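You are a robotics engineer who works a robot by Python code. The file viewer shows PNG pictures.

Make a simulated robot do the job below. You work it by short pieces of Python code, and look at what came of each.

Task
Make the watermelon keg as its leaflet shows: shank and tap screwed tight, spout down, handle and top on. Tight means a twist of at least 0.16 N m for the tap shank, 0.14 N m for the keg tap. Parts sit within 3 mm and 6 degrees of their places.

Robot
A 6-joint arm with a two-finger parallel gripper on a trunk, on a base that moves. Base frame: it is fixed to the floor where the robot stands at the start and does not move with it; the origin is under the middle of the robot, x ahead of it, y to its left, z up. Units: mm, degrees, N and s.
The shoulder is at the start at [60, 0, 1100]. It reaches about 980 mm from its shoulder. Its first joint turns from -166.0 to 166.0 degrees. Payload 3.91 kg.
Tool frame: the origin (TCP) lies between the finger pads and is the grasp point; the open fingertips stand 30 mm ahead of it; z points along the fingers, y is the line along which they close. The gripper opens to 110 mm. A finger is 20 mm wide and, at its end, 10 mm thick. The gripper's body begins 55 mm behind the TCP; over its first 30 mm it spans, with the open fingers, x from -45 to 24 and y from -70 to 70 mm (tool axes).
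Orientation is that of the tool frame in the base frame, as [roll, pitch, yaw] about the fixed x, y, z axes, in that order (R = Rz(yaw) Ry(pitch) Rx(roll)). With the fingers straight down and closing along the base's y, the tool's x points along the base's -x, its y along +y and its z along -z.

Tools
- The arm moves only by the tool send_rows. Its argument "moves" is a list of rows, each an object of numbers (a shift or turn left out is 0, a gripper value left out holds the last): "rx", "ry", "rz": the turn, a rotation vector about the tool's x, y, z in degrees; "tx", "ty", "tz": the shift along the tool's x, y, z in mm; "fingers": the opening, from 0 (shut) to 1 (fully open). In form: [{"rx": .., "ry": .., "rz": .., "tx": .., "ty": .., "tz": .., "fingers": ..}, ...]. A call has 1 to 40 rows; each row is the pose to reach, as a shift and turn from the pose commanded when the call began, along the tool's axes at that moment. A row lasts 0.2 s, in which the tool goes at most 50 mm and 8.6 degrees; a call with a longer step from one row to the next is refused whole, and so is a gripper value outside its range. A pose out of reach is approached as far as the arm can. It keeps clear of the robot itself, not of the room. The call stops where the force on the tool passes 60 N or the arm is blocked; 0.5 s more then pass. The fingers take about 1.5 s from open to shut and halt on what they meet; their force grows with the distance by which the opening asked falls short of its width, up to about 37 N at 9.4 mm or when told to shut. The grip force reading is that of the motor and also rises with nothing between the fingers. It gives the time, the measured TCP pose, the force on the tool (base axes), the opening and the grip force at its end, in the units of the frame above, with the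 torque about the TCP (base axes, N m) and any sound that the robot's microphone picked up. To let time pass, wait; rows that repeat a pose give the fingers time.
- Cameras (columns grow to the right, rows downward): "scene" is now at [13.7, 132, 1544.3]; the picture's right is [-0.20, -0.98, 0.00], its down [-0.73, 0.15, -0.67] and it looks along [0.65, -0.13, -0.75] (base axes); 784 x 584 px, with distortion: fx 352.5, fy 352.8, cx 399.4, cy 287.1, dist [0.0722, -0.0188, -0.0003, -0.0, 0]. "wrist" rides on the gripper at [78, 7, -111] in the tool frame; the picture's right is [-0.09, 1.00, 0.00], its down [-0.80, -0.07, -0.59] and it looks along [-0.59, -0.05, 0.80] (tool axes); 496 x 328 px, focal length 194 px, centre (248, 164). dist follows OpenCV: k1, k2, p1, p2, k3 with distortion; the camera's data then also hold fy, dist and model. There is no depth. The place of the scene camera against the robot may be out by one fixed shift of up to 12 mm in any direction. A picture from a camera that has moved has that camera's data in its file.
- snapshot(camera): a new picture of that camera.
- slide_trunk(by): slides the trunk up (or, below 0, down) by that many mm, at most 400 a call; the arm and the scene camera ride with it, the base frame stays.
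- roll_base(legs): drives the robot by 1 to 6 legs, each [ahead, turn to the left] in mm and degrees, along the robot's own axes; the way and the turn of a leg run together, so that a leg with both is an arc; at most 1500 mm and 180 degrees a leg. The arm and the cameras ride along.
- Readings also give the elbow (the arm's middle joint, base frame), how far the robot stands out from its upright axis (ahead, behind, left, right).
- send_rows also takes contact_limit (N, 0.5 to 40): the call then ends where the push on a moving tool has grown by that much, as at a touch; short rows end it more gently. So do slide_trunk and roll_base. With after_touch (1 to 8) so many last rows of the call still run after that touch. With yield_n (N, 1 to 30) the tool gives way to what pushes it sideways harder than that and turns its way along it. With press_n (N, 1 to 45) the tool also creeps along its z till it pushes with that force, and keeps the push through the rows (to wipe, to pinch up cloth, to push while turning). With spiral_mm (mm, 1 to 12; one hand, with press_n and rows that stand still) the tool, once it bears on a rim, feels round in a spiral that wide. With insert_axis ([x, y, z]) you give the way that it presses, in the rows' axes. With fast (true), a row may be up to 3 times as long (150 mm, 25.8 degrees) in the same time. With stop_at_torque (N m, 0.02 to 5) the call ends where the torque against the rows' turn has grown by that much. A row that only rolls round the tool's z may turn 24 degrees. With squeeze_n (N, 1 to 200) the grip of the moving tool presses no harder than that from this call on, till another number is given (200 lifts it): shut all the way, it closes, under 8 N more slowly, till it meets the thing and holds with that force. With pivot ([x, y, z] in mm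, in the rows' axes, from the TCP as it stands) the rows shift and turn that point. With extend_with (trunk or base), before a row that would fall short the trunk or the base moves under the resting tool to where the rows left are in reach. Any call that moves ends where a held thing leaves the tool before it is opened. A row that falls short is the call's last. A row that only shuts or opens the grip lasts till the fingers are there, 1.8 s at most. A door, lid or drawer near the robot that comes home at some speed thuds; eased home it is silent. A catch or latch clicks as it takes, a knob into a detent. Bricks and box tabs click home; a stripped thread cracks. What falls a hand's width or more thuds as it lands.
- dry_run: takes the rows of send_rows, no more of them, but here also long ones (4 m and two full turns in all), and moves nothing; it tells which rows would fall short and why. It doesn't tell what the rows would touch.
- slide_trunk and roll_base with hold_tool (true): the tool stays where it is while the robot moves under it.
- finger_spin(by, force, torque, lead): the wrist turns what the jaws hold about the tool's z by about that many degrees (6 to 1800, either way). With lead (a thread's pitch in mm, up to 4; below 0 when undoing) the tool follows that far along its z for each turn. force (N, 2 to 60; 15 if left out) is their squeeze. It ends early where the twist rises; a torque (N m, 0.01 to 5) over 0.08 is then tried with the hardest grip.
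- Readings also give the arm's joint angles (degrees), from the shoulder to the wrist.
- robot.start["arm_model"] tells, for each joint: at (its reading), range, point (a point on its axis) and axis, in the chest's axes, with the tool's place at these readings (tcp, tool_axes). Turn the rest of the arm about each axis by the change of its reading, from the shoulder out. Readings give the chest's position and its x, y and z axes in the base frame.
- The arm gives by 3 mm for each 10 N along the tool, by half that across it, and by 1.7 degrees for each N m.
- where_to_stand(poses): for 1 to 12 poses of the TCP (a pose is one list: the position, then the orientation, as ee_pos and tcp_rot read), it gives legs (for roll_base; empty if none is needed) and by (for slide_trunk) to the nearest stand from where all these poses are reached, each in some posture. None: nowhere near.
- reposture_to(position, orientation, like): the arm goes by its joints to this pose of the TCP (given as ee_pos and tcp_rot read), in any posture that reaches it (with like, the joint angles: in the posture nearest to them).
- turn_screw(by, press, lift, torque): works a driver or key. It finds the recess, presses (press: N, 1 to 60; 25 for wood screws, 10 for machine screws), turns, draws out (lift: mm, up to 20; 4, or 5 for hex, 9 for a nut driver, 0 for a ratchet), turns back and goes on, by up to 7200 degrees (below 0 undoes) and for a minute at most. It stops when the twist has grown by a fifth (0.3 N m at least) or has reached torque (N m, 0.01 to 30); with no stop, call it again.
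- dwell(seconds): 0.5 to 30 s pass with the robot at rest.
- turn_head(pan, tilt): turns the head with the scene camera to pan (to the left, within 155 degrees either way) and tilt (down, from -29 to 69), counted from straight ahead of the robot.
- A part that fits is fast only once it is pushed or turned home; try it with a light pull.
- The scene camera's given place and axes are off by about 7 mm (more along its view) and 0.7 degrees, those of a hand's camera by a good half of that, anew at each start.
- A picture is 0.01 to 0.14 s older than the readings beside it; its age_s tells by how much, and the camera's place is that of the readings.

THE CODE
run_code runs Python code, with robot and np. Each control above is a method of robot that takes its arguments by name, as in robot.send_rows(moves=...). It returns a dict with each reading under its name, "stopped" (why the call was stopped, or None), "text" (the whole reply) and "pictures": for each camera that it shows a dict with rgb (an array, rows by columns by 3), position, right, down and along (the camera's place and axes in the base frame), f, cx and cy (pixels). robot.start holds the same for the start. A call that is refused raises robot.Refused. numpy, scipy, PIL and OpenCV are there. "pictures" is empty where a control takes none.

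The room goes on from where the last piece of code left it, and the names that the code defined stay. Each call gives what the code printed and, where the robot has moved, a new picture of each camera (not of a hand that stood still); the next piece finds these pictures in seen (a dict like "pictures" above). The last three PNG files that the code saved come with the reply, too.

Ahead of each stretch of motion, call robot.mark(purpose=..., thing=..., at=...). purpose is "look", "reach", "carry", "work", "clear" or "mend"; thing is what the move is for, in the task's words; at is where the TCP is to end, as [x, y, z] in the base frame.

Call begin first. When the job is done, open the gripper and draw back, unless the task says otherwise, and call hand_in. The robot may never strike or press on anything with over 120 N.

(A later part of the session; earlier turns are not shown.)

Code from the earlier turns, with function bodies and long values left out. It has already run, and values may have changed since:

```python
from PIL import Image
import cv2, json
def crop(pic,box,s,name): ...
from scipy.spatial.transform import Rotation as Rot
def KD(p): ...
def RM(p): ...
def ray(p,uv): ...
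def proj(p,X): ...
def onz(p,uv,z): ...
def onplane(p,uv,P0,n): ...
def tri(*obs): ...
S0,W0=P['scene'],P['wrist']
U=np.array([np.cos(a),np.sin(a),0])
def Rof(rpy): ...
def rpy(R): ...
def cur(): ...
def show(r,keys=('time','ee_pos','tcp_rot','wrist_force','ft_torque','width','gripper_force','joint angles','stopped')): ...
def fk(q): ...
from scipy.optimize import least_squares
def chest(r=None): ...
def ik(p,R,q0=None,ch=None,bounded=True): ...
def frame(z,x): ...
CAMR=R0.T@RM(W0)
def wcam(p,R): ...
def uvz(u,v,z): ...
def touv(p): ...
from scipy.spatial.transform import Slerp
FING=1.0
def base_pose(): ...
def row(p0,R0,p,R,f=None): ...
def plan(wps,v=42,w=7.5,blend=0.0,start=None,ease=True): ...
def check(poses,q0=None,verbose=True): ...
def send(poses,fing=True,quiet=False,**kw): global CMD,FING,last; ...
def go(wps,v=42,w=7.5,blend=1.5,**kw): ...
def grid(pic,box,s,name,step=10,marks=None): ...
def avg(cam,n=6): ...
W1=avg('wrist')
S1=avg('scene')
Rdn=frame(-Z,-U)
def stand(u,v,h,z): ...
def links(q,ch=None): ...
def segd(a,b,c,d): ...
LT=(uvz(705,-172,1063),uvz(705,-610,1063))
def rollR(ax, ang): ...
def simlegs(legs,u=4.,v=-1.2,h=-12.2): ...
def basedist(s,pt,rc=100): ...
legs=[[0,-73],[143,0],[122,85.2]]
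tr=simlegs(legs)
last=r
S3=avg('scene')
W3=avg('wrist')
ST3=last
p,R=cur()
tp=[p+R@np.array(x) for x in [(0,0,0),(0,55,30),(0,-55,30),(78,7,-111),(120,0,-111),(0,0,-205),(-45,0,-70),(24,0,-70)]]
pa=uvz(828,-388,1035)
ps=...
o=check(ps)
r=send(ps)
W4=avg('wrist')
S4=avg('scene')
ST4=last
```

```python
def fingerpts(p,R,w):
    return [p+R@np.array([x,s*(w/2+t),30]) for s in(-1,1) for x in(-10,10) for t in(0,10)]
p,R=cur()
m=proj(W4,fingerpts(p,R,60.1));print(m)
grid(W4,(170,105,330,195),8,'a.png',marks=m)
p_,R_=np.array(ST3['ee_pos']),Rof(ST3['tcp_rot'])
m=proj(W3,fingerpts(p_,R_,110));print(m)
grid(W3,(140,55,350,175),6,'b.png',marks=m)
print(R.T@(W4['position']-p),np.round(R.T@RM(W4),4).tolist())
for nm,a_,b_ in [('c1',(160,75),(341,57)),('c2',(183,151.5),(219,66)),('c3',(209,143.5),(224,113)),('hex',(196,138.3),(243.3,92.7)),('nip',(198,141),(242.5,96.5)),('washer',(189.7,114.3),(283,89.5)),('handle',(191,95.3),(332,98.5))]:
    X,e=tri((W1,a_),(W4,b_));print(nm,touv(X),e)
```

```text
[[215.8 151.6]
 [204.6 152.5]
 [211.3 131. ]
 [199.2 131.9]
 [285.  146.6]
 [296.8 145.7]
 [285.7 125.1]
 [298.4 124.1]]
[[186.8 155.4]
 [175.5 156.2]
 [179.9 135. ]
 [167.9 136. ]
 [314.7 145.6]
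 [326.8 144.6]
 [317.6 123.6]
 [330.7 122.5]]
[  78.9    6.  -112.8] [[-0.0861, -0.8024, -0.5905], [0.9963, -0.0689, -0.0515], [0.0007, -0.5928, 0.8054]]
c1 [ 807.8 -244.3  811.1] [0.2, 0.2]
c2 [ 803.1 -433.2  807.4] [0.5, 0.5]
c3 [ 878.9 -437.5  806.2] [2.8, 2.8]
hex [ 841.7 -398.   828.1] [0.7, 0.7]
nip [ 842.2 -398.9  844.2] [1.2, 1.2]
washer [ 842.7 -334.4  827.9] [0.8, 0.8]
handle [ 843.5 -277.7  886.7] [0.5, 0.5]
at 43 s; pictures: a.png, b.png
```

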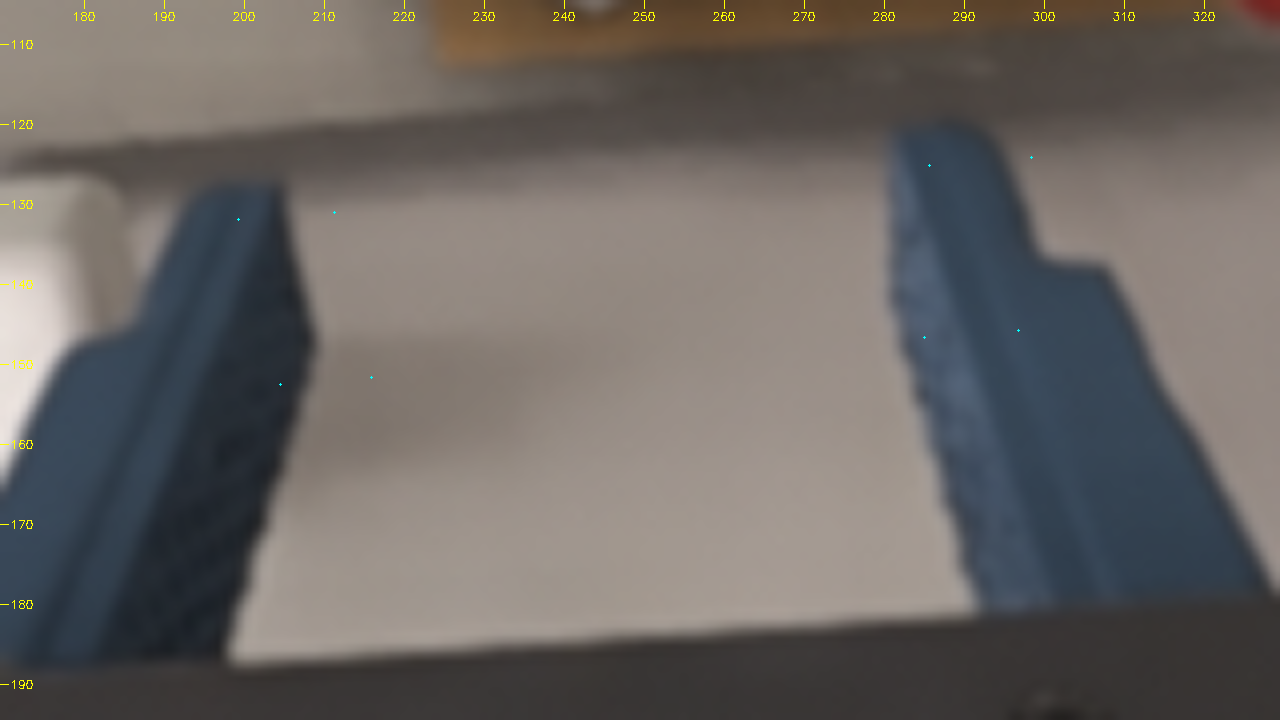

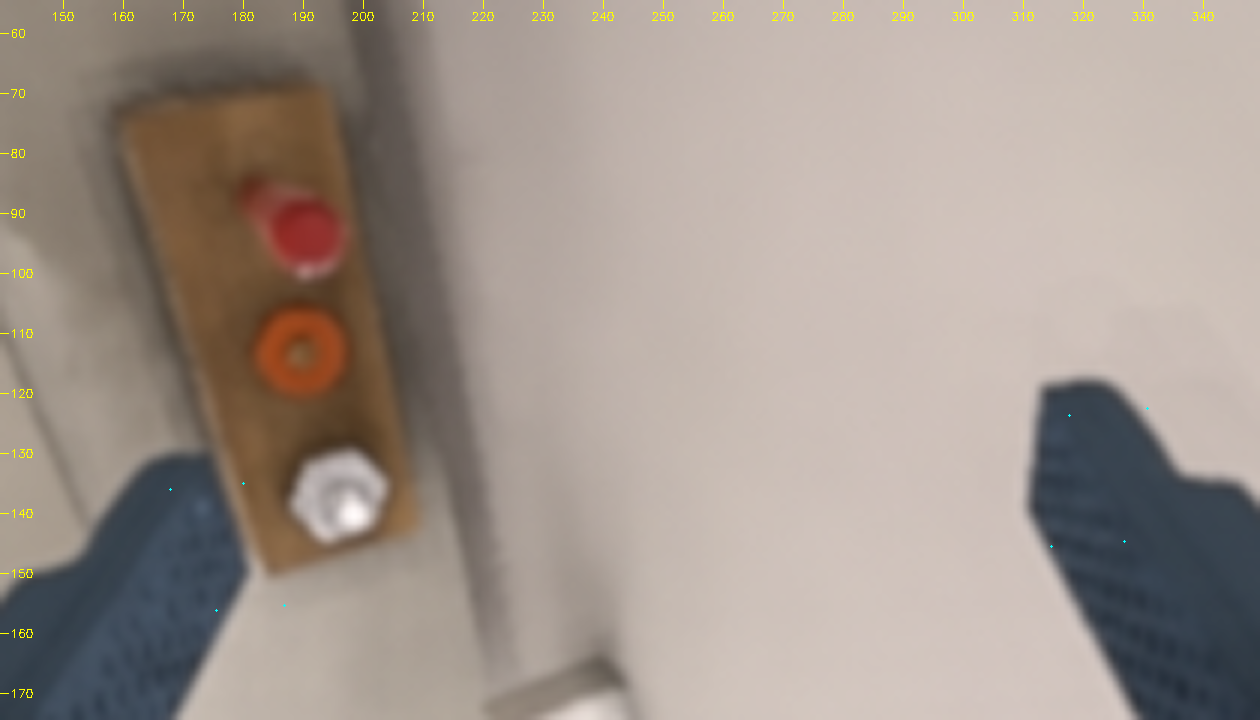

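```python
def pose_of(st): return np.array(st['ee_pos'],float),Rof(st['tcp_rot'])
ST1=dict(ee_pos=[840.7,-74.9,1180.9],tcp_rot=[149.9,-0.2,102.3]);ST0=robot.start
for W,st in((W0,ST0),(W1,ST1),(W3,ST3),(W4,ST4)):
    p_,R_=pose_of(st);print(R_.T@(W['position']-p_),np.round(np.degrees(Rot.from_matrix(CAMR.T@R_.T@RM(W)).as_rotvec()),2).tolist())
NOMp=np.array([78,6.5,-111.3])
FOBS=[((10,-30.05,30),(205,127.3)),((-10,-30.05,30),(209.3,147)),((10,30.05,30),(280.8,120.5)),((-10,30.05,30),(281,141)),
      ((10,-55,30),(175,130)),((-10,-55,30),(181,149.5)),((10,55,30),(313,118.5)),((-10,55,30),(311,139.3))]
def corr(W,x):
    M=RM(W);Rt=M@CAMR.T   # tool axes implied by camera
    M2=M@Rot.from_rotvec(np.radians(x[3:6])).as_matrix()
    o=dict(W);o.update(position=np.array(W['position'])+Rt@x[:3],right=M2[:,0],down=M2[:,1],along=M2[:,2]);return o
TC=dict(position=NOMp,right=CAMR[:,0],down=CAMR[:,1],along=CAMR[:,2],f=W0['f'],cx=248.,cy=164.)
MV={'c1':[(W1,(160,75)),(W4,(341,57)),(W3,(160,73.5))],'c2':[(W1,(183,151.5)),(W4,(219,66)),(W3,(184,150))],
    'hex':[(W1,(196,138.3)),(W4,(243.3,92.7)),(W3,(196,137))],'washer':[(W1,(189.7,114.3)),(W4,(283,89.5)),(W3,(189.7,113))],
    'handle':[(W1,(191,95.3)),(W4,(332,98.5)),(W3,(191,93.7))]}
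def res(x):
    r=[x[:3]/3,x[3:6]/.3]
    c=corr(TC,x)
    for X,uv in FOBS: r.append((proj(c,X)[0]-uv)/1.0)
    for k,obs in MV.items():
        ob=[(corr(W,x),uv) for W,uv in obs];X,_=tri(*ob)
        for W,uv in ob: r.append((proj(W,X)[0]-uv)/.6)
    return np.concatenate(r)
s=least_squares(res,np.zeros(6));XW=s.x;print(np.round(XW,2).tolist(),np.round(s.fun,1))
for k,obs in MV.items():
    X,e=tri(*[(corr(W,XW),uv) for W,uv in obs]);print(k,touv(X),e)
c4=corr(W4,XW);c1=corr(W1,XW)
print('tableback',[touv(onz(c4,uv,785)) for uv in [(143,124.5),(200,121),(400,104)]])
print('leafbase',[touv(onz(c4,uv,785)) for uv in [(170,24),(365,1)]],[touv(onz(c1,uv,785)) for uv in [(107,37),(172,186)]])
print('sill',touv(tri((c4,(186,129)),(c1,(221,173)))[0]),'leaf',touv(tri((S3,(388.5,244)),(c1,(39,48)))[0]))
```

```text
[  77.6    5.5 -110.4] [0.0, 0.0, 0.0]
[  79.5    7.2 -112.6] [0.04, -0.05, -0.09]
[  79.2    6.3 -110.4] [0.03, 0.08, 0.2]
[  78.9    6.  -112.8] [0.13, 0.06, -0.03]
[-3.06, 3.4, -0.56, -0.16, 0.08, 0.11] [-1.   1.1 -0.2 -0.5  0.3  0.4  0.1 -0.8  0.9  0.8  0.  -0.3 -0.5  1.4
 -0.5 -1.   0.7  0.4  0.2 -0.9 -0.5  0.8  0.1  0.1  0.  -0.  -0.1 -0.1
  0.5 -0.5  0.   0.5 -0.8  0.6 -0.2 -0.3  0.  -0.2  0.3  0.3 -0.1 -0.1
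  0.1 -0.4  0.3  0.1 -0.2 -0.1 -0.   0.2  0.1  0.1]
c1 [ 809.5 -246.5  827.1] [0.1, 0.0, 0.1]
c2 [ 804.7 -426.1  829.3] [1.1, 0.4, 1.4]
hex [ 840.9 -393.3  847.4] [0.5, 0.2, 0.6]
washer [ 842.3 -333.   845.3] [0.2, 0.3, 0.4]
handle [ 843.7 -278.7  899.8] [0.3, 0.1, 0.1]
tableback [array([ 903.1, -605.9,  785. ]), array([ 906.5, -489. ,  785. ]), array([ 908.1, -102.5,  785. ])]
leafbase [array([ 747.4, -496.3,  785. ]), array([ 747.6, -208.6,  785. ])] [array([ 745.8, -175.5,  785. ]), array([ 746.4, -549.1,  785. ])]
sill [ 864.5 -473.   910.2] leaf [ 706.3 -173.3 1057.6]
at 43 s; pictures: none, as the robot has not moved
```

```python
grid(W4,(120,105,220,185),10,'a.png');grid(W1,(200,145,270,195),14,'b.png');grid(S4,(430,100,640,260),5,'c.png')
print(touv(tri((c4,(181,134)),(c1,(223,177.5)))[0]),touv(tri((c4,(183,127.5)),(c1,(221,172)))[0]))
for u in(860,870,880,890,910):
    print(u,[touv(onplane(S4,uv,U*u,U)) for uv in [(600,212.5),(600,218)]],[touv(onplane(c4,uv,U*u,U)) for uv in [(100,141),(181,134),(100,132)]])
```

```text
[ 862.1 -474.1  928.3] [ 869.9 -483.5  893.1]
860 [array([ 860. , -843.3,  928.4]), array([ 860. , -854. ,  905.8])] [array([ 860. , -579.3,  930.3]), array([ 860. , -472.6,  930.2]), array([ 860. , -597.4,  902.1])]
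870 [array([ 870. , -853.4,  919.2]), array([ 870. , -864.3,  896.3])] [array([ 870. , -598.2,  910. ]), array([ 870. , -481.4,  909.8]), array([ 870. , -617.9,  879.2])]
880 [array([ 880. , -863.5,  910. ]), array([ 880. , -874.5,  886.8])] [array([ 880. , -617. ,  889.6]), array([ 880. , -490.2,  889.5]), array([ 880. , -638.5,  856.2])]
890 [array([ 890. , -873.5,  900.8]), array([ 890. , -884.7,  877.3])] [array([ 890. , -635.8,  869.3]), array([ 890. , -499.1,  869.1]), array([ 890. , -659. ,  833.2])]
910 [array([ 910. , -893.7,  882.4]), array([ 910. , -905.1,  858.3])] [array([ 910. , -673.4,  828.6]), array([ 910. , -516.8,  828.4]), array([ 910. , -700. ,  787.3])]
at 43 s; pictures: a.png, b.png, c.png
```

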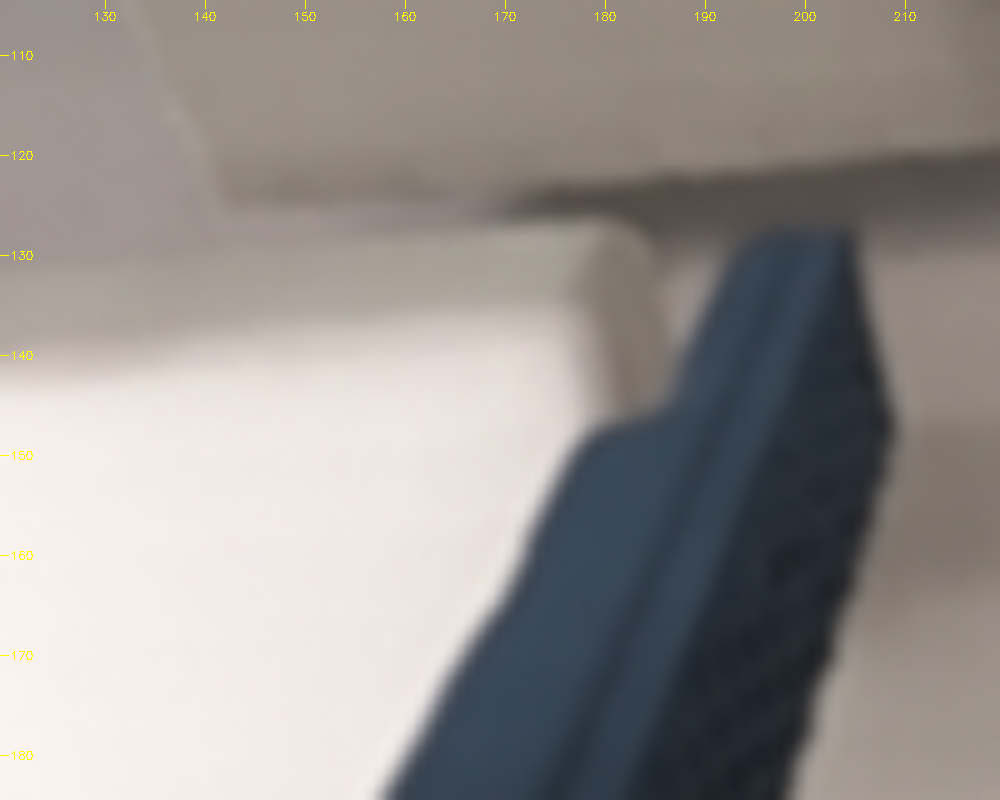

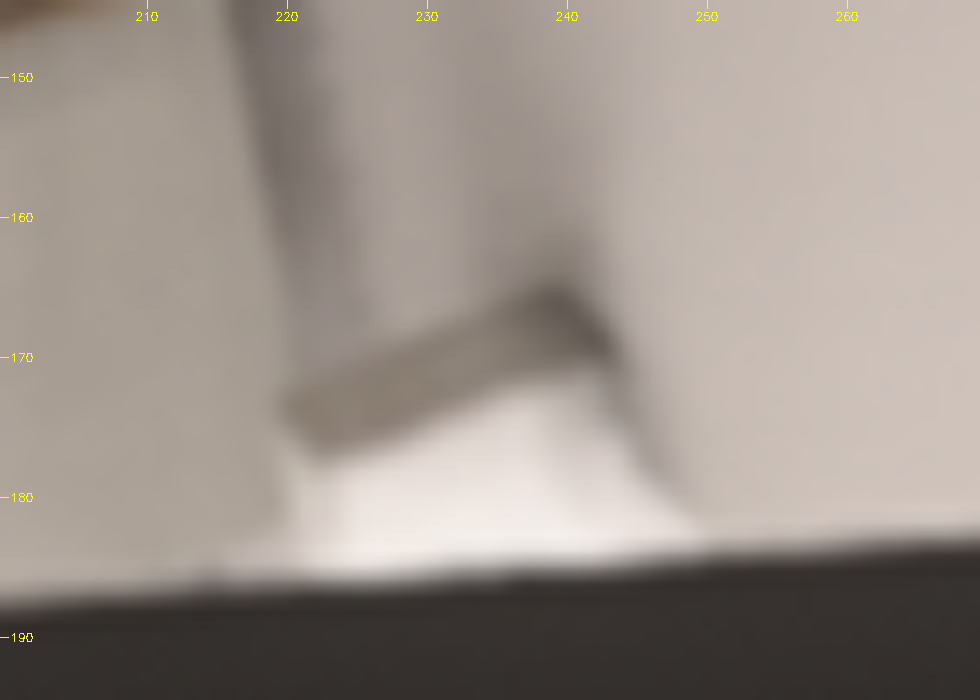

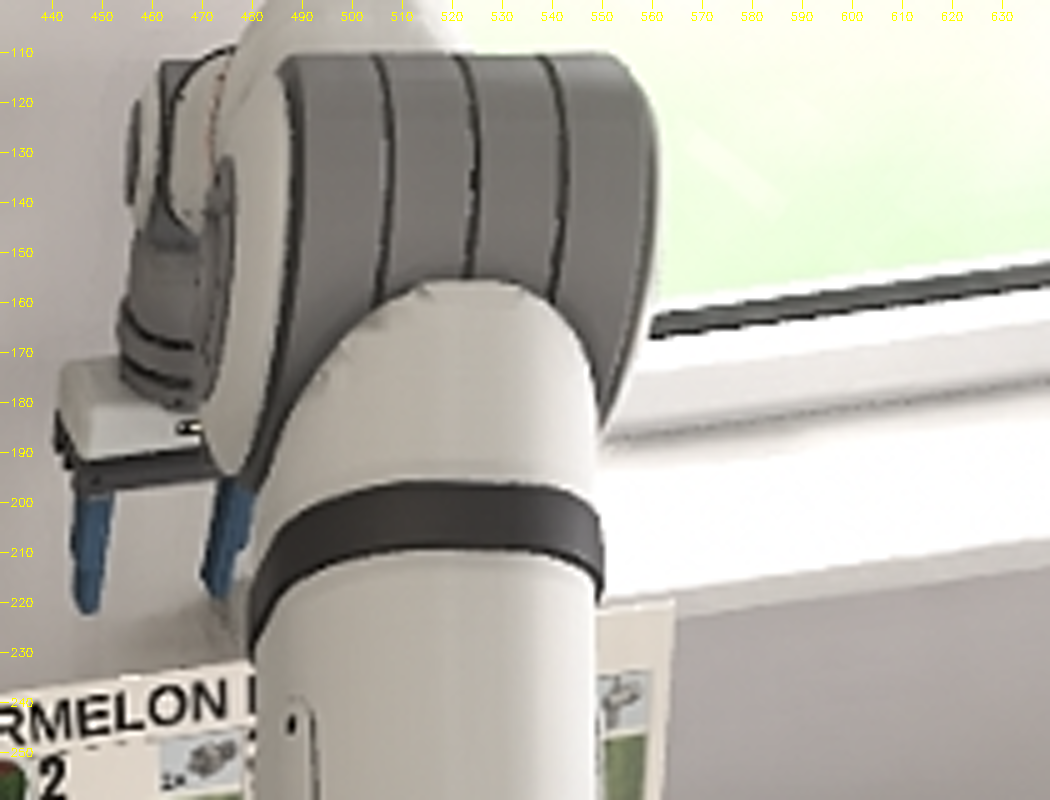

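```python
pa=uvz(841,-393,925)
robot.mark(purpose='reach',thing='tap shank',at=pa.tolist())
r=go([(uvz(842,-392,1000),Rdn,0.5),(pa,Rdn,0.46)],v=28,blend=1)
W5=avg('wrist');ST5=last;c5=corr(W5,XW)
grid(W5,(170,40,400,190),5,'a.png')
print(touv(cur()[0]),touv(c5['position']))
```

```text
{'time': 45.1, 'ee_pos': [905.0, -205.9, 925.2], 'tcp_rot': [-179.9, 0.1, -168.2], 'wrist_force': [-0.4, -0.3, -0.2], 'ft_torque': [-0.01, 0.0, -0.01], 'width': 50.7, 'gripper_force': 0.0, 'joint angles': [13.6, 66.2, 0.0, 57.8, -0.1, 55.9, -13.7], 'stopped': None}
[ 841.  -392.5  925.2] [ 765.7 -380.7 1036.7]
at 45 s; pictures: scene, wrist, a.png
```

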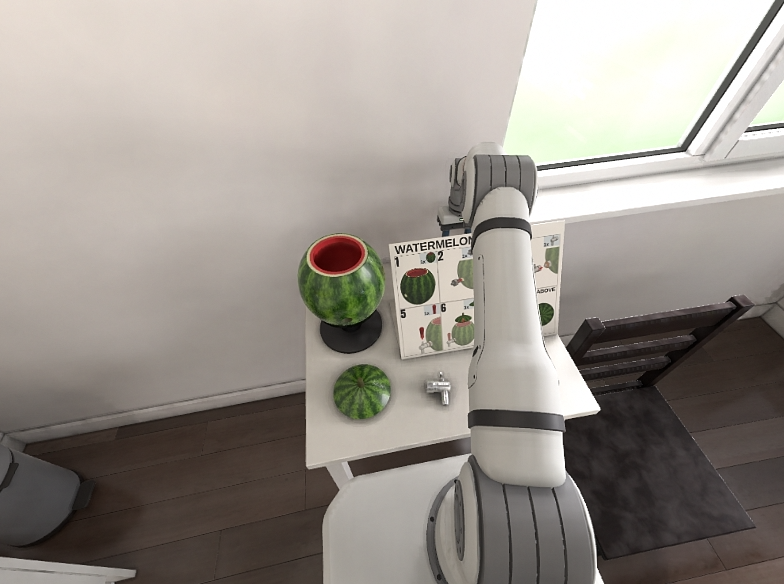

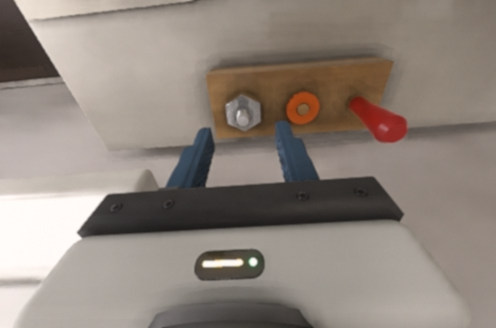

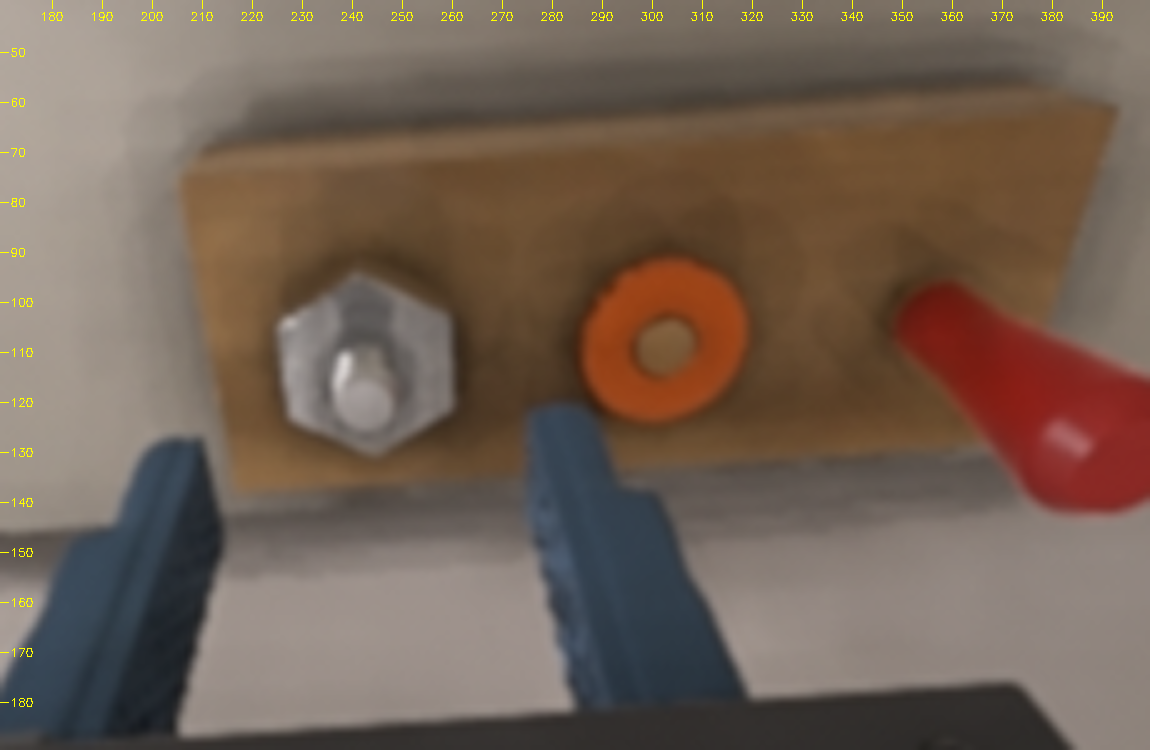

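```python
MV['c1'].append((W5,(392.5,61)));MV['c2'].append((W5,(206,75)))
MV['c3']=[(W4,(224.5,113)),(W5,(216.5,138)),(W1,(209.3,143.5))]
MV['washer'].append((W5,(302.6,108)));MV['handle'].append((W5,(391,128)))
MV['nip']=[(W1,(198,141)),(W4,(242.5,96.7)),(W5,(242.7,120.3))]
MV['peg']=[(W1,(189.5,114.5)),(W4,(283,89.8)),(W5,(303,109))]
del MV['hex']
MV['hv_far']=[(W4,(244,106.3)),(W5,(244.3,131)),(W1,(204.3,136.5))]
MV['hbase']=[(W4,(319,86)),(W5,(357.5,103.5)),(W1,(182.5,89))]
FOBS+=[((10,-25.35,30),(210,127)),((-10,-25.35,30),(214.7,146.5)),((10,25.35,30),(275.3,121))]
s=least_squares(res,XW);XW=s.x;print(np.round(XW,2).tolist())
for k,obs in MV.items():
    X,e=tri(*[(corr(W,XW),uv) for W,uv in obs]);print(k,touv(X),e)
c5=corr(W5,XW)
for z in(835,845):
    print(z,'hex',[touv(onz(c5,uv,z)) for uv in [(241,94),(260,103),(260.7,120.5),(244.3,131),(227.5,123),(225,105)]])
    print('washer',[touv(onz(c5,uv,z)) for uv in [(286,111),(319.3,105),(304,91.3),(300,124),(297,110),(309,108)]])
print('nip',[touv(onz(c5,uv,858)) for uv in [(236.7,120),(248.6,119.5)]])
grid(W5,(215,80,335,140),10,'a.png',5);grid(W5,(335,80,425,155),10,'b.png',5)
```

```text
[-3.36, 2.95, -0.38, -0.15, 0.15, 0.44]
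c1 [ 810.7 -245.9  829.4] [0.2, 0.8, 0.1, 0.6]
c2 [ 805.4 -425.5  829.3] [1.0, 1.0, 1.5, 0.5]
washer [ 842.9 -332.4  846. ] [0.4, 0.2, 0.2, 0.3]
handle [ 844.  -278.2  901.1] [0.6, 0.6, 0.3, 1.0]
c3 [ 876.1 -429.   830.4] [0.8, 0.1, 0.7]
nip [ 841.5 -393.1  864.8] [0.2, 0.6, 0.5]
peg [ 842.7 -332.5  847.9] [0.4, 0.5, 0.4]
hv_far [ 861.3 -393.8  850. ] [0.1, 1.1, 1.0]
hbase [ 843.8 -277.6  844.2] [0.8, 0.6, 0.4]
835 hex [array([ 826., -393.,  835.]), array([ 837.2, -374.3,  835. ]), array([ 856.9, -374.7,  835. ]), array([ 867.9, -394.2,  835. ]), array([ 856.1, -411.9,  835. ]), array([ 835.6, -411.2,  835. ])]
washer [array([ 848.6, -346.9,  835. ]), array([ 845.5, -311.9,  835. ]), array([ 829.6, -329.1,  835. ]), array([ 865.5, -330.9,  835. ]), array([ 848.7, -335.2,  835. ]), array([ 847.7, -322.5,  835. ])]
845 hex [array([ 823. , -392.5,  845. ]), array([ 833.6, -374.6,  845. ]), array([ 852.4, -375. ,  845. ]), array([ 862.8, -393.6,  845. ]), array([ 851.7, -410.3,  845. ]), array([ 832.2, -409.7,  845. ])]
washer [array([ 844.5, -348.6,  845. ]), array([ 841.6, -315.4,  845. ]), array([ 826.5, -331.7,  845. ]), array([ 860.5, -333.4,  845. ]), array([ 844.6, -337.4,  845. ]), array([ 843.7, -325.4,  845. ])]
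nip [array([ 843.6, -398.9,  858. ]), array([ 844.3, -387.2,  858. ])]
at 45 s; pictures: a.png, b.png
```

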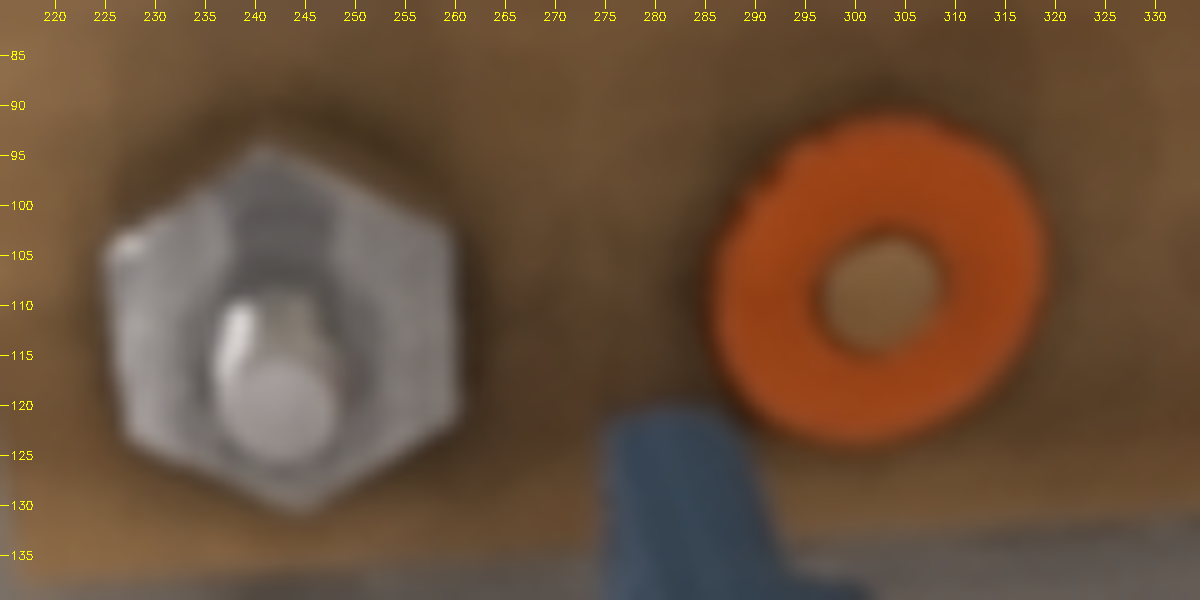

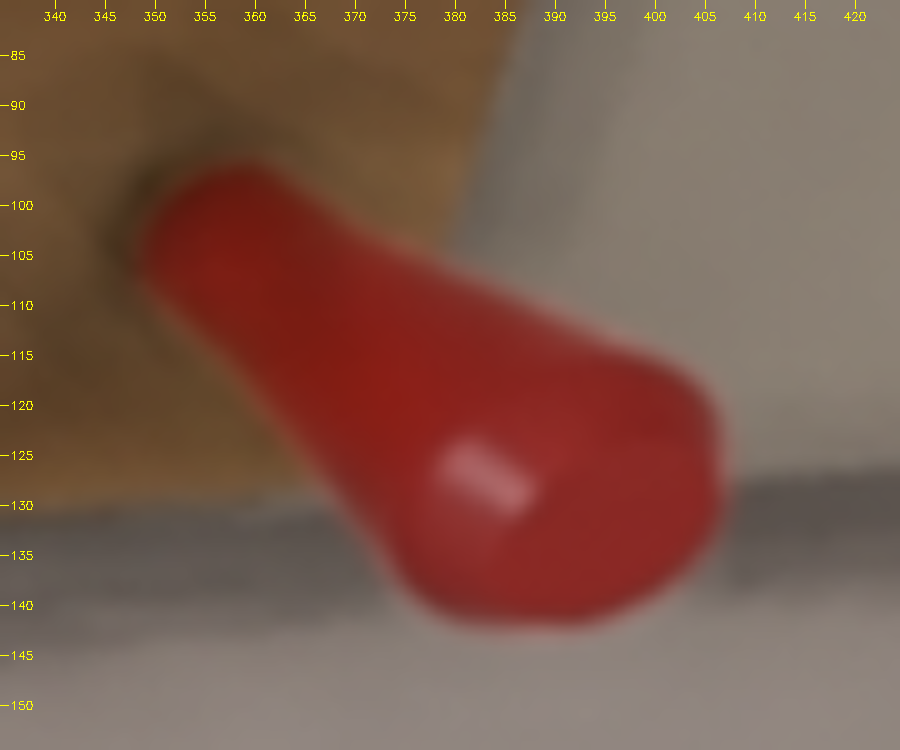

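```python
pa=uvz(841.7,-393,866)
ps=plan([(pa,Rdn,0.44)],v=15);o=check(ps);print(min(segd(*links(np.insert(q[:6],2,0))[4:6],*LT) for q in o))
robot.mark(purpose='reach',thing='tap shank',at=pa.tolist())
r=send(ps,contact_limit=8)
def grip(f,**kw):
    global last,FING
    r=robot.send_rows(moves=[dict(fingers=f)],**kw);last=r;FING=f;show(r);return r
if not r['stopped']:
    W6=avg('wrist',3);ST6=last
    grid(W6,(170,70,340,190),6,'a.png')
    r=grip(0)
    W7=avg('wrist');ST7=last
    grid(W7,(190,95,300,190),10,'b.png',5)
```

```text
n 6 qmin [ 13.7  67.1  54.6   0.   52.9 -14.2   0. ] qmax [ 13.7  72.5  57.2   0.   55.7 -14.2   0. ] end [ 13.7  72.5  54.6   0.   52.9 -14.2   0. ] maxstep [0.  1.3 0.7 0.  0.8 0. ]
90.44938462520558
{'time': 48.2, 'ee_pos': [905.6, -205.9, 866.4], 'tcp_rot': [-179.9, 0.3, -168.0], 'wrist_force': [-1.3, -0.6, 1.5], 'ft_torque': [0.02, 0.07, 0.05], 'width': 48.8, 'gripper_force': 0.1, 'joint angles': [13.7, 72.1, 0.0, 55.4, 0.0, 52.2, -14.0], 'stopped': None}
{'time': 49.0, 'ee_pos': [905.8, -205.6, 866.6], 'tcp_rot': [-180.0, 0.2, -168.0], 'wrist_force': [-0.2, 0.2, 1.2], 'ft_torque': [0.02, 0.0, 0.02], 'width': 32.8, 'gripper_force': 36.9, 'joint angles': [13.7, 72.2, 0.0, 55.2, 0.0, 52.4, -14.0], 'stopped': None}
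at 49 s; pictures: scene, wrist, a.png, b.png
```

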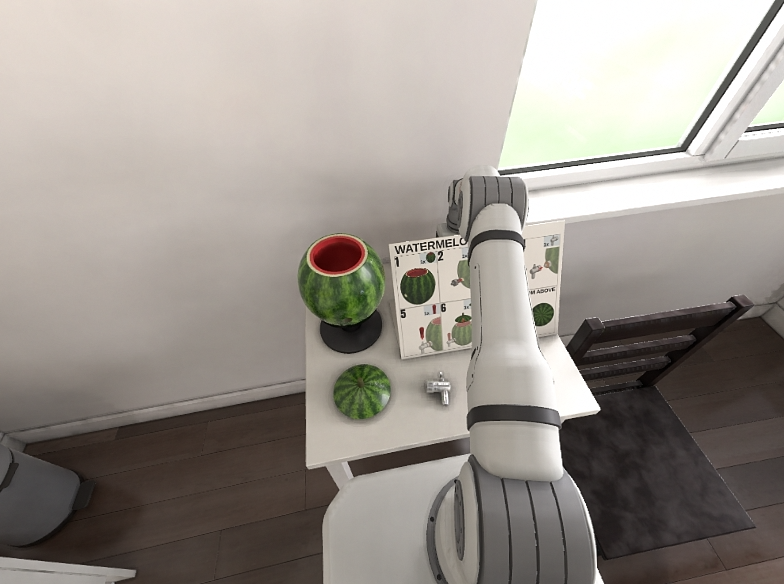

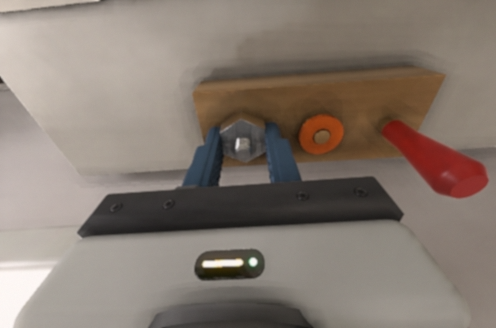

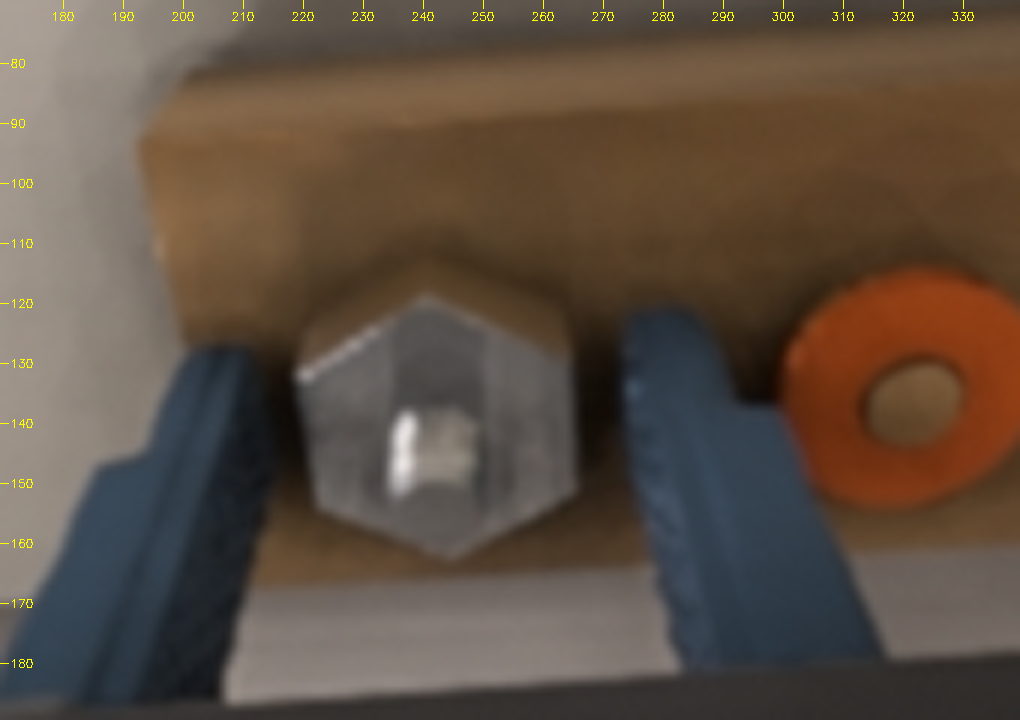

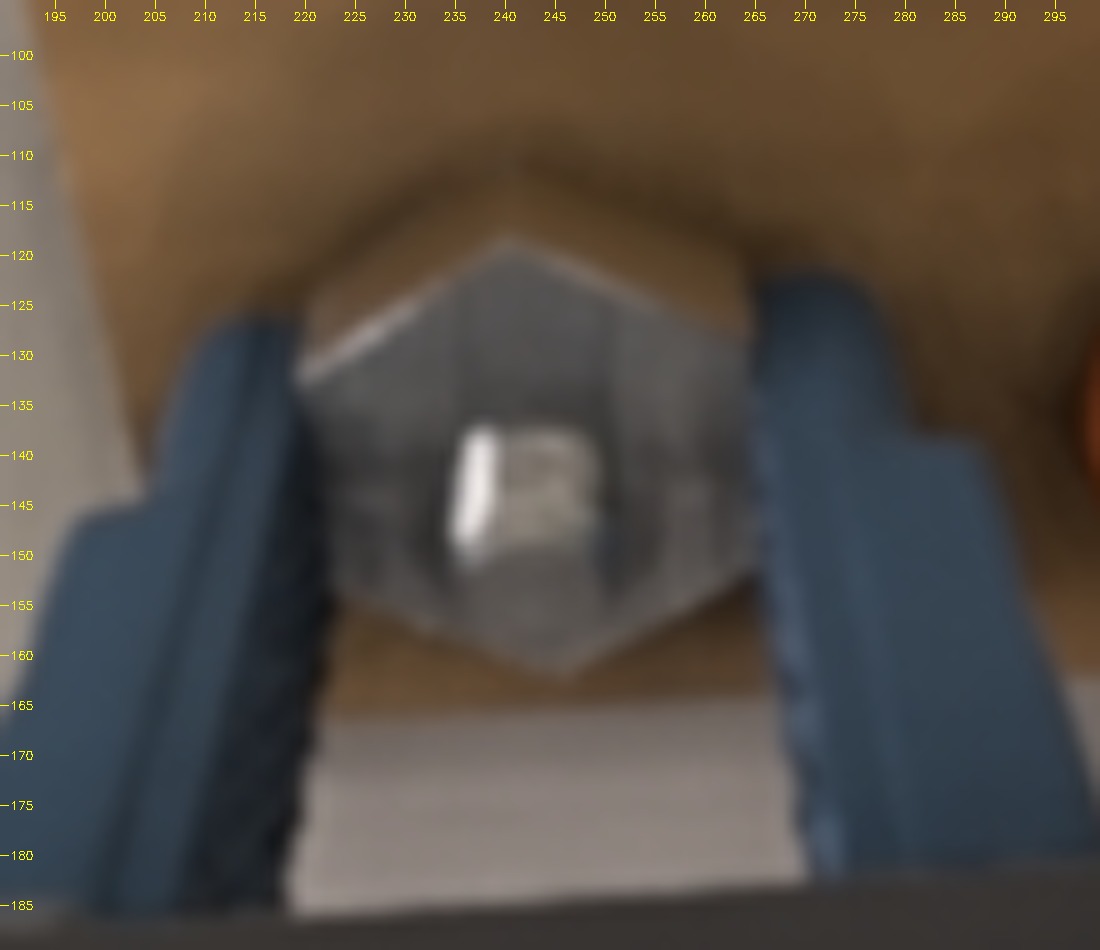

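```python
c6=corr(W6,XW)
HV6=[(240.5,118.5),(265,129.5),(266,151),(245,162.5),(222,154),(219,133)]
HV5=[None,(260,103),(260.7,120.5),(244.3,131),(227.5,123),(225,105)]
def hexpts(x): 
    return np.array([uvz(x[0]-x[3]*np.cos(np.radians(60*k+x[4])),x[1]+x[3]*np.sin(np.radians(60*k+x[4])),x[2]) for k in range(6)])
def rh(x):
    H=hexpts(x);return np.r_[(proj(c6,H)-HV6).ravel(),(proj(c5,H[1:])-np.array(HV5[1:])).ravel()]
s=least_squares(rh,[842,-393,849,20,0]);print(s.x,np.round(s.fun,1));HX=s.x
Hn=hexpts(HX)[0];print('hex bottom',touv(onplane(c6,(240.5,112),Hn,U)))
p,R=cur();print('in tool',R.T@(uvz(*HX[:3])-p))
tc=corr(TC,XW)
def rh2(x):
    H=np.array([[x[0]+HX[3]*np.cos(np.radians(60*k+x[3])),x[1]+HX[3]*np.sin(np.radians(60*k+x[3])),x[2]] for k in range(6)]);return (proj(tc,H)-HV6).ravel()
print('in tool (cam)',least_squares(rh2,[0,0,17,0]).x)
grid(W6,(290,100,360,170),12,'a.png',5);grid(W6,(370,100,496,210),8,'b.png',10)
pa=uvz(841.7,-393,925)
robot.mark(purpose='carry',thing='tap shank',at=pa.tolist())
r=go([(pa,Rdn)],v=15,contact_limit=12)
```

```text
[ 839.  -392.1  854.1   19.     1.5] [ 0.1 -0.3  0.1 -0.3 -0.5  0.6  0.1  0.4  0.8  0.3 -0.2 -0.7 -0.6 -0.5
 -0.6  0.6  0.3 -0.3  0.2  0.3  0.1 -0. ]
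hex bottom [ 820.  -391.9  843.2]
in tool [ 3.   0.3 12.5]
in tool (cam) [ 2.4 -0.3 13.3  1. ]
{'time': 51.8, 'ee_pos': [905.6, -204.3, 925.1], 'tcp_rot': [-180.0, 0.2, -168.0], 'wrist_force': [-1.3, 0.4, -0.8], 'ft_torque': [0.01, -0.01, 0.04], 'width': 32.8, 'gripper_force': 36.9, 'joint angles': [13.6, 66.3, 0.0, 57.6, 0.0, 55.9, -13.9], 'stopped': None}
at 52 s; pictures: scene, wrist, a.png, b.png
```

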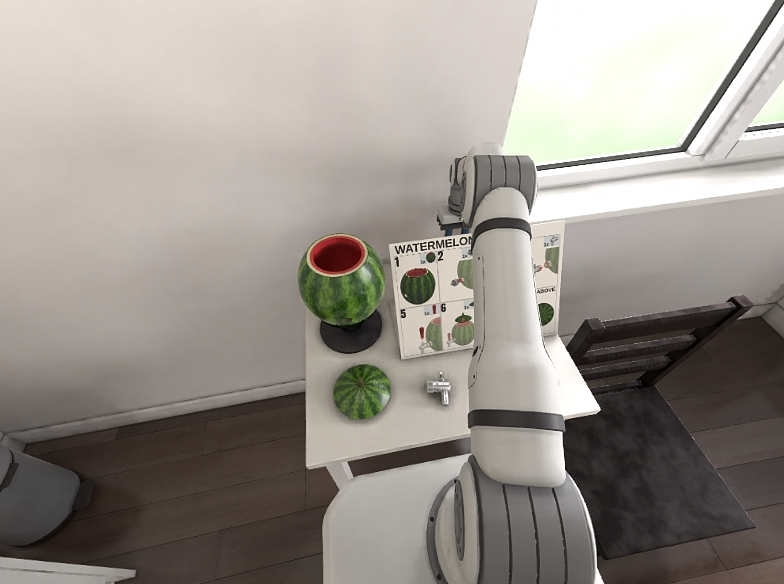

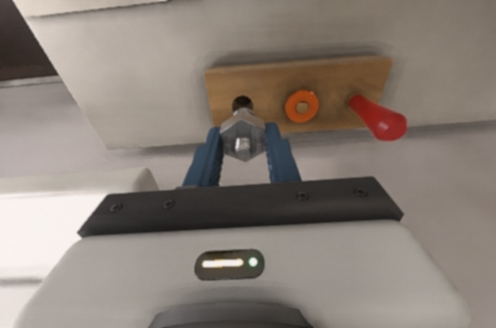

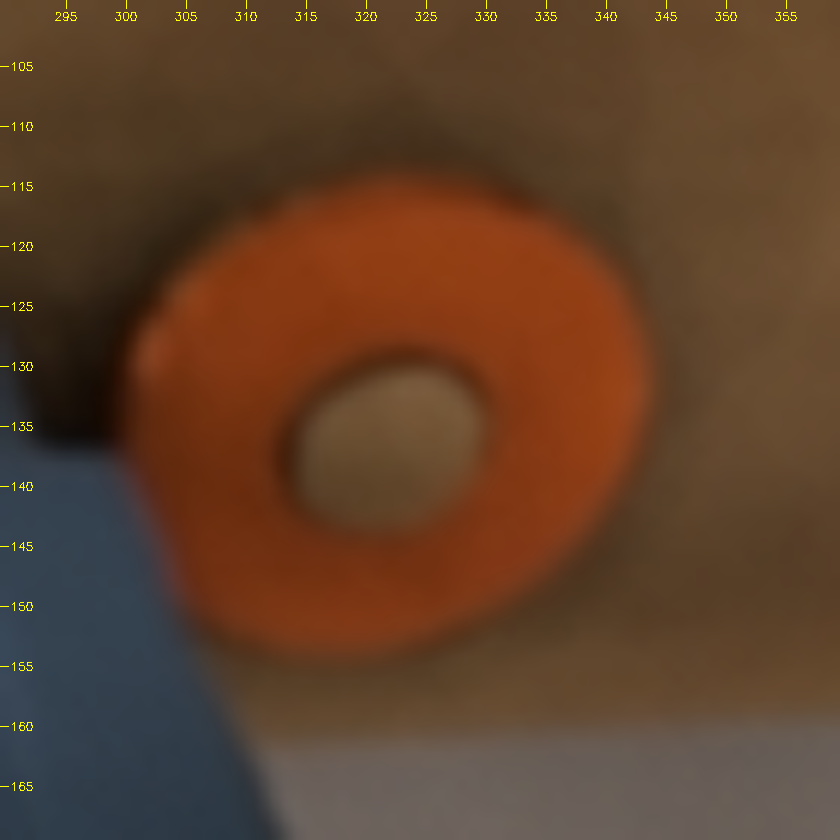

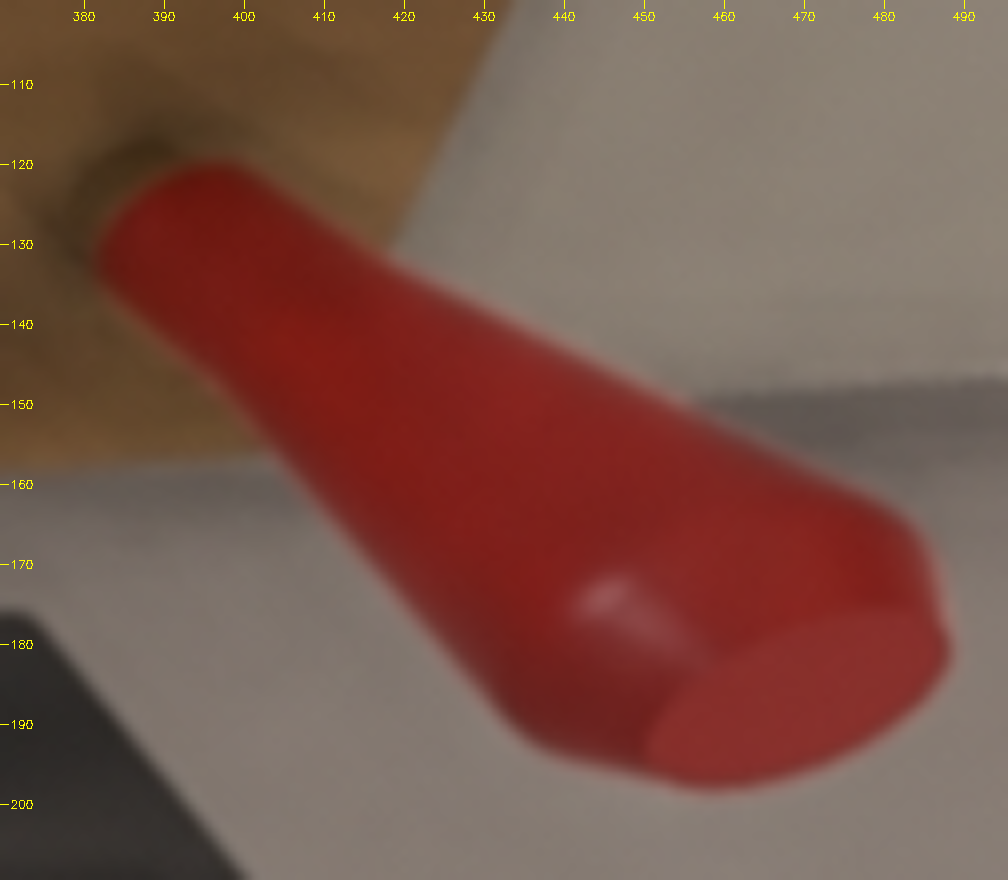

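```python
W8=avg('wrist');ST8=last
grid(W8,(205,85,285,170),12,'a.png',5)
pa=uvz(835,-385,1160)
robot.mark(purpose='carry',thing='tap shank',at=pa.tolist())
r=go([(uvz(842,-392,1030),Rdn),(pa,Rdn)],v=40,blend=1)
S9=avg('scene');ST9=last
grid(S9,(430,110,510,200),10,'b.png',5)
```

```text
{'time': 53.9, 'ee_pos': [895.6, -200.9, 1160.3], 'tcp_rot': [-180.0, 0.2, -168.0], 'wrist_force': [0.7, 0.2, -0.6], 'ft_torque': [0.03, -0.03, -0.02], 'width': 32.8, 'gripper_force': 37.3, 'joint angles': [13.3, 50.0, 0.0, 52.4, 0.0, 77.5, -13.6], 'stopped': None}
at 54 s; pictures: scene, wrist, a.png, b.png
```

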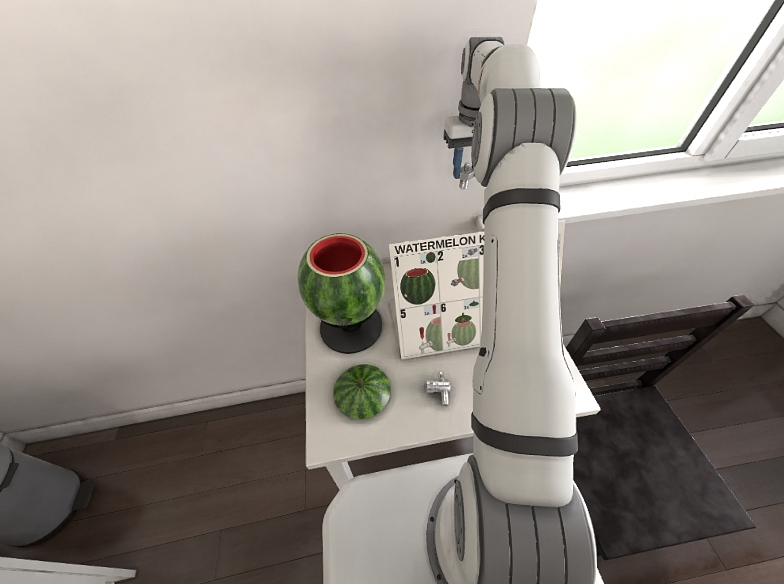

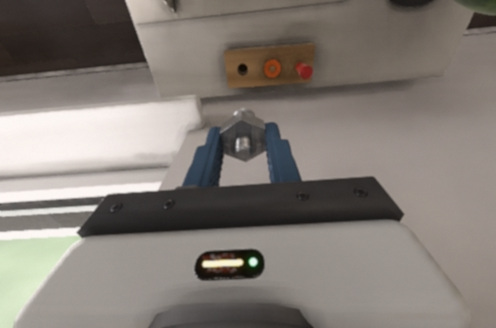

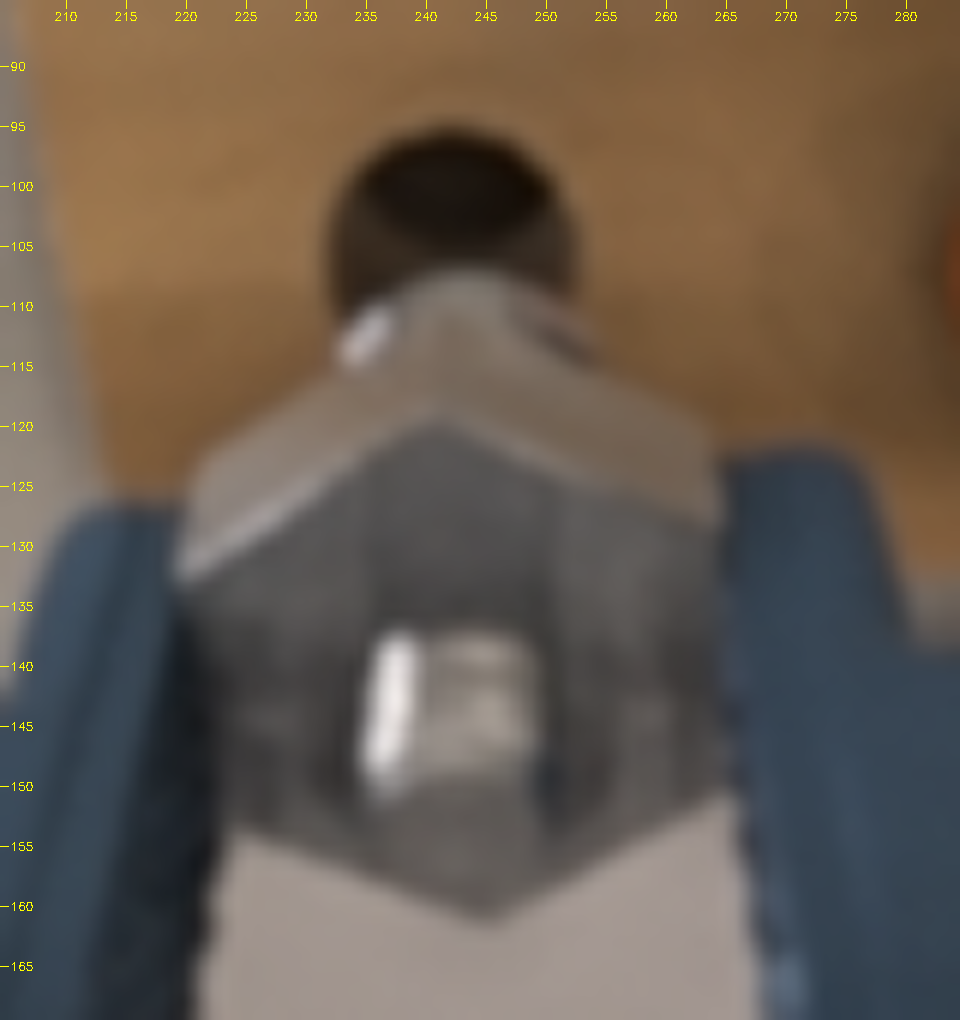

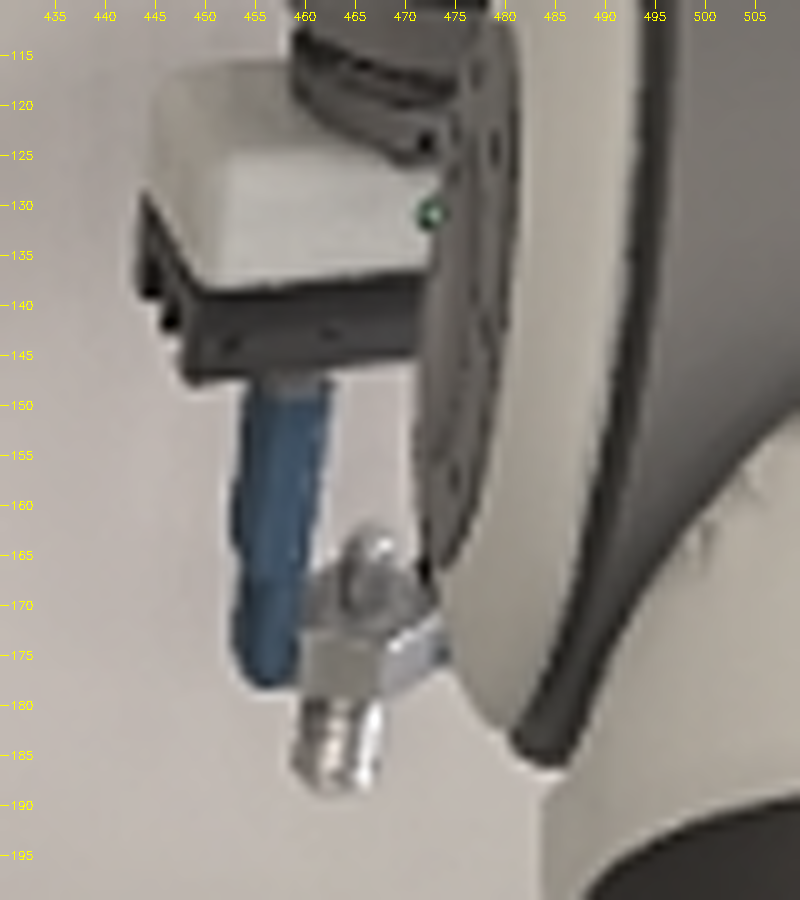

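```python
W9=avg('wrist')
S0a=S0
def scorr(S,x,head=None):
    M=RM(S);M2=M@Rot.from_rotvec(np.radians(x[3:6])).as_matrix()
    o=dict(S);o.update(position=np.array(S['position'])+M@x[:3]+x[6:9],right=M2[:,0],down=M2[:,1],along=M2[:,2]);return o
def tp(st,x): p,R=pose_of(st);return p+R@np.array(x)
grid(S0,(200,160,370,250),7,'a.png',marks=proj(S0,[tp(ST0,(x,y,30)) for x in(-10,10) for y in(-65,-55,55,65)]))
grid(S4,(430,190,490,235),14,'b.png',5,marks=proj(S4,[tp(ST4,(x,y,30)) for x in(-10,10) for y in(-40,-30,30,40)]))
im=[]
for S,(u,v) in((S0,(377,272)),(S1,(394,295)),(S3,(347,319))):
    im.append(cv2.resize(np.ascontiguousarray(S['rgb'][v-12:v+13,u-12:u+13]),None,fx=16,fy=16,interpolation=cv2.INTER_CUBIC))
Image.fromarray(np.hstack(im)).save('c.png')
for zt in (55,60,65): print(zt,proj(tc,[(11.5,0,zt)]))
```

```text
55 [[242.9 109.5]]
60 [[243.  107.5]]
65 [[243.1 105.5]]
at 54 s; pictures: a.png, b.png, c.png
```

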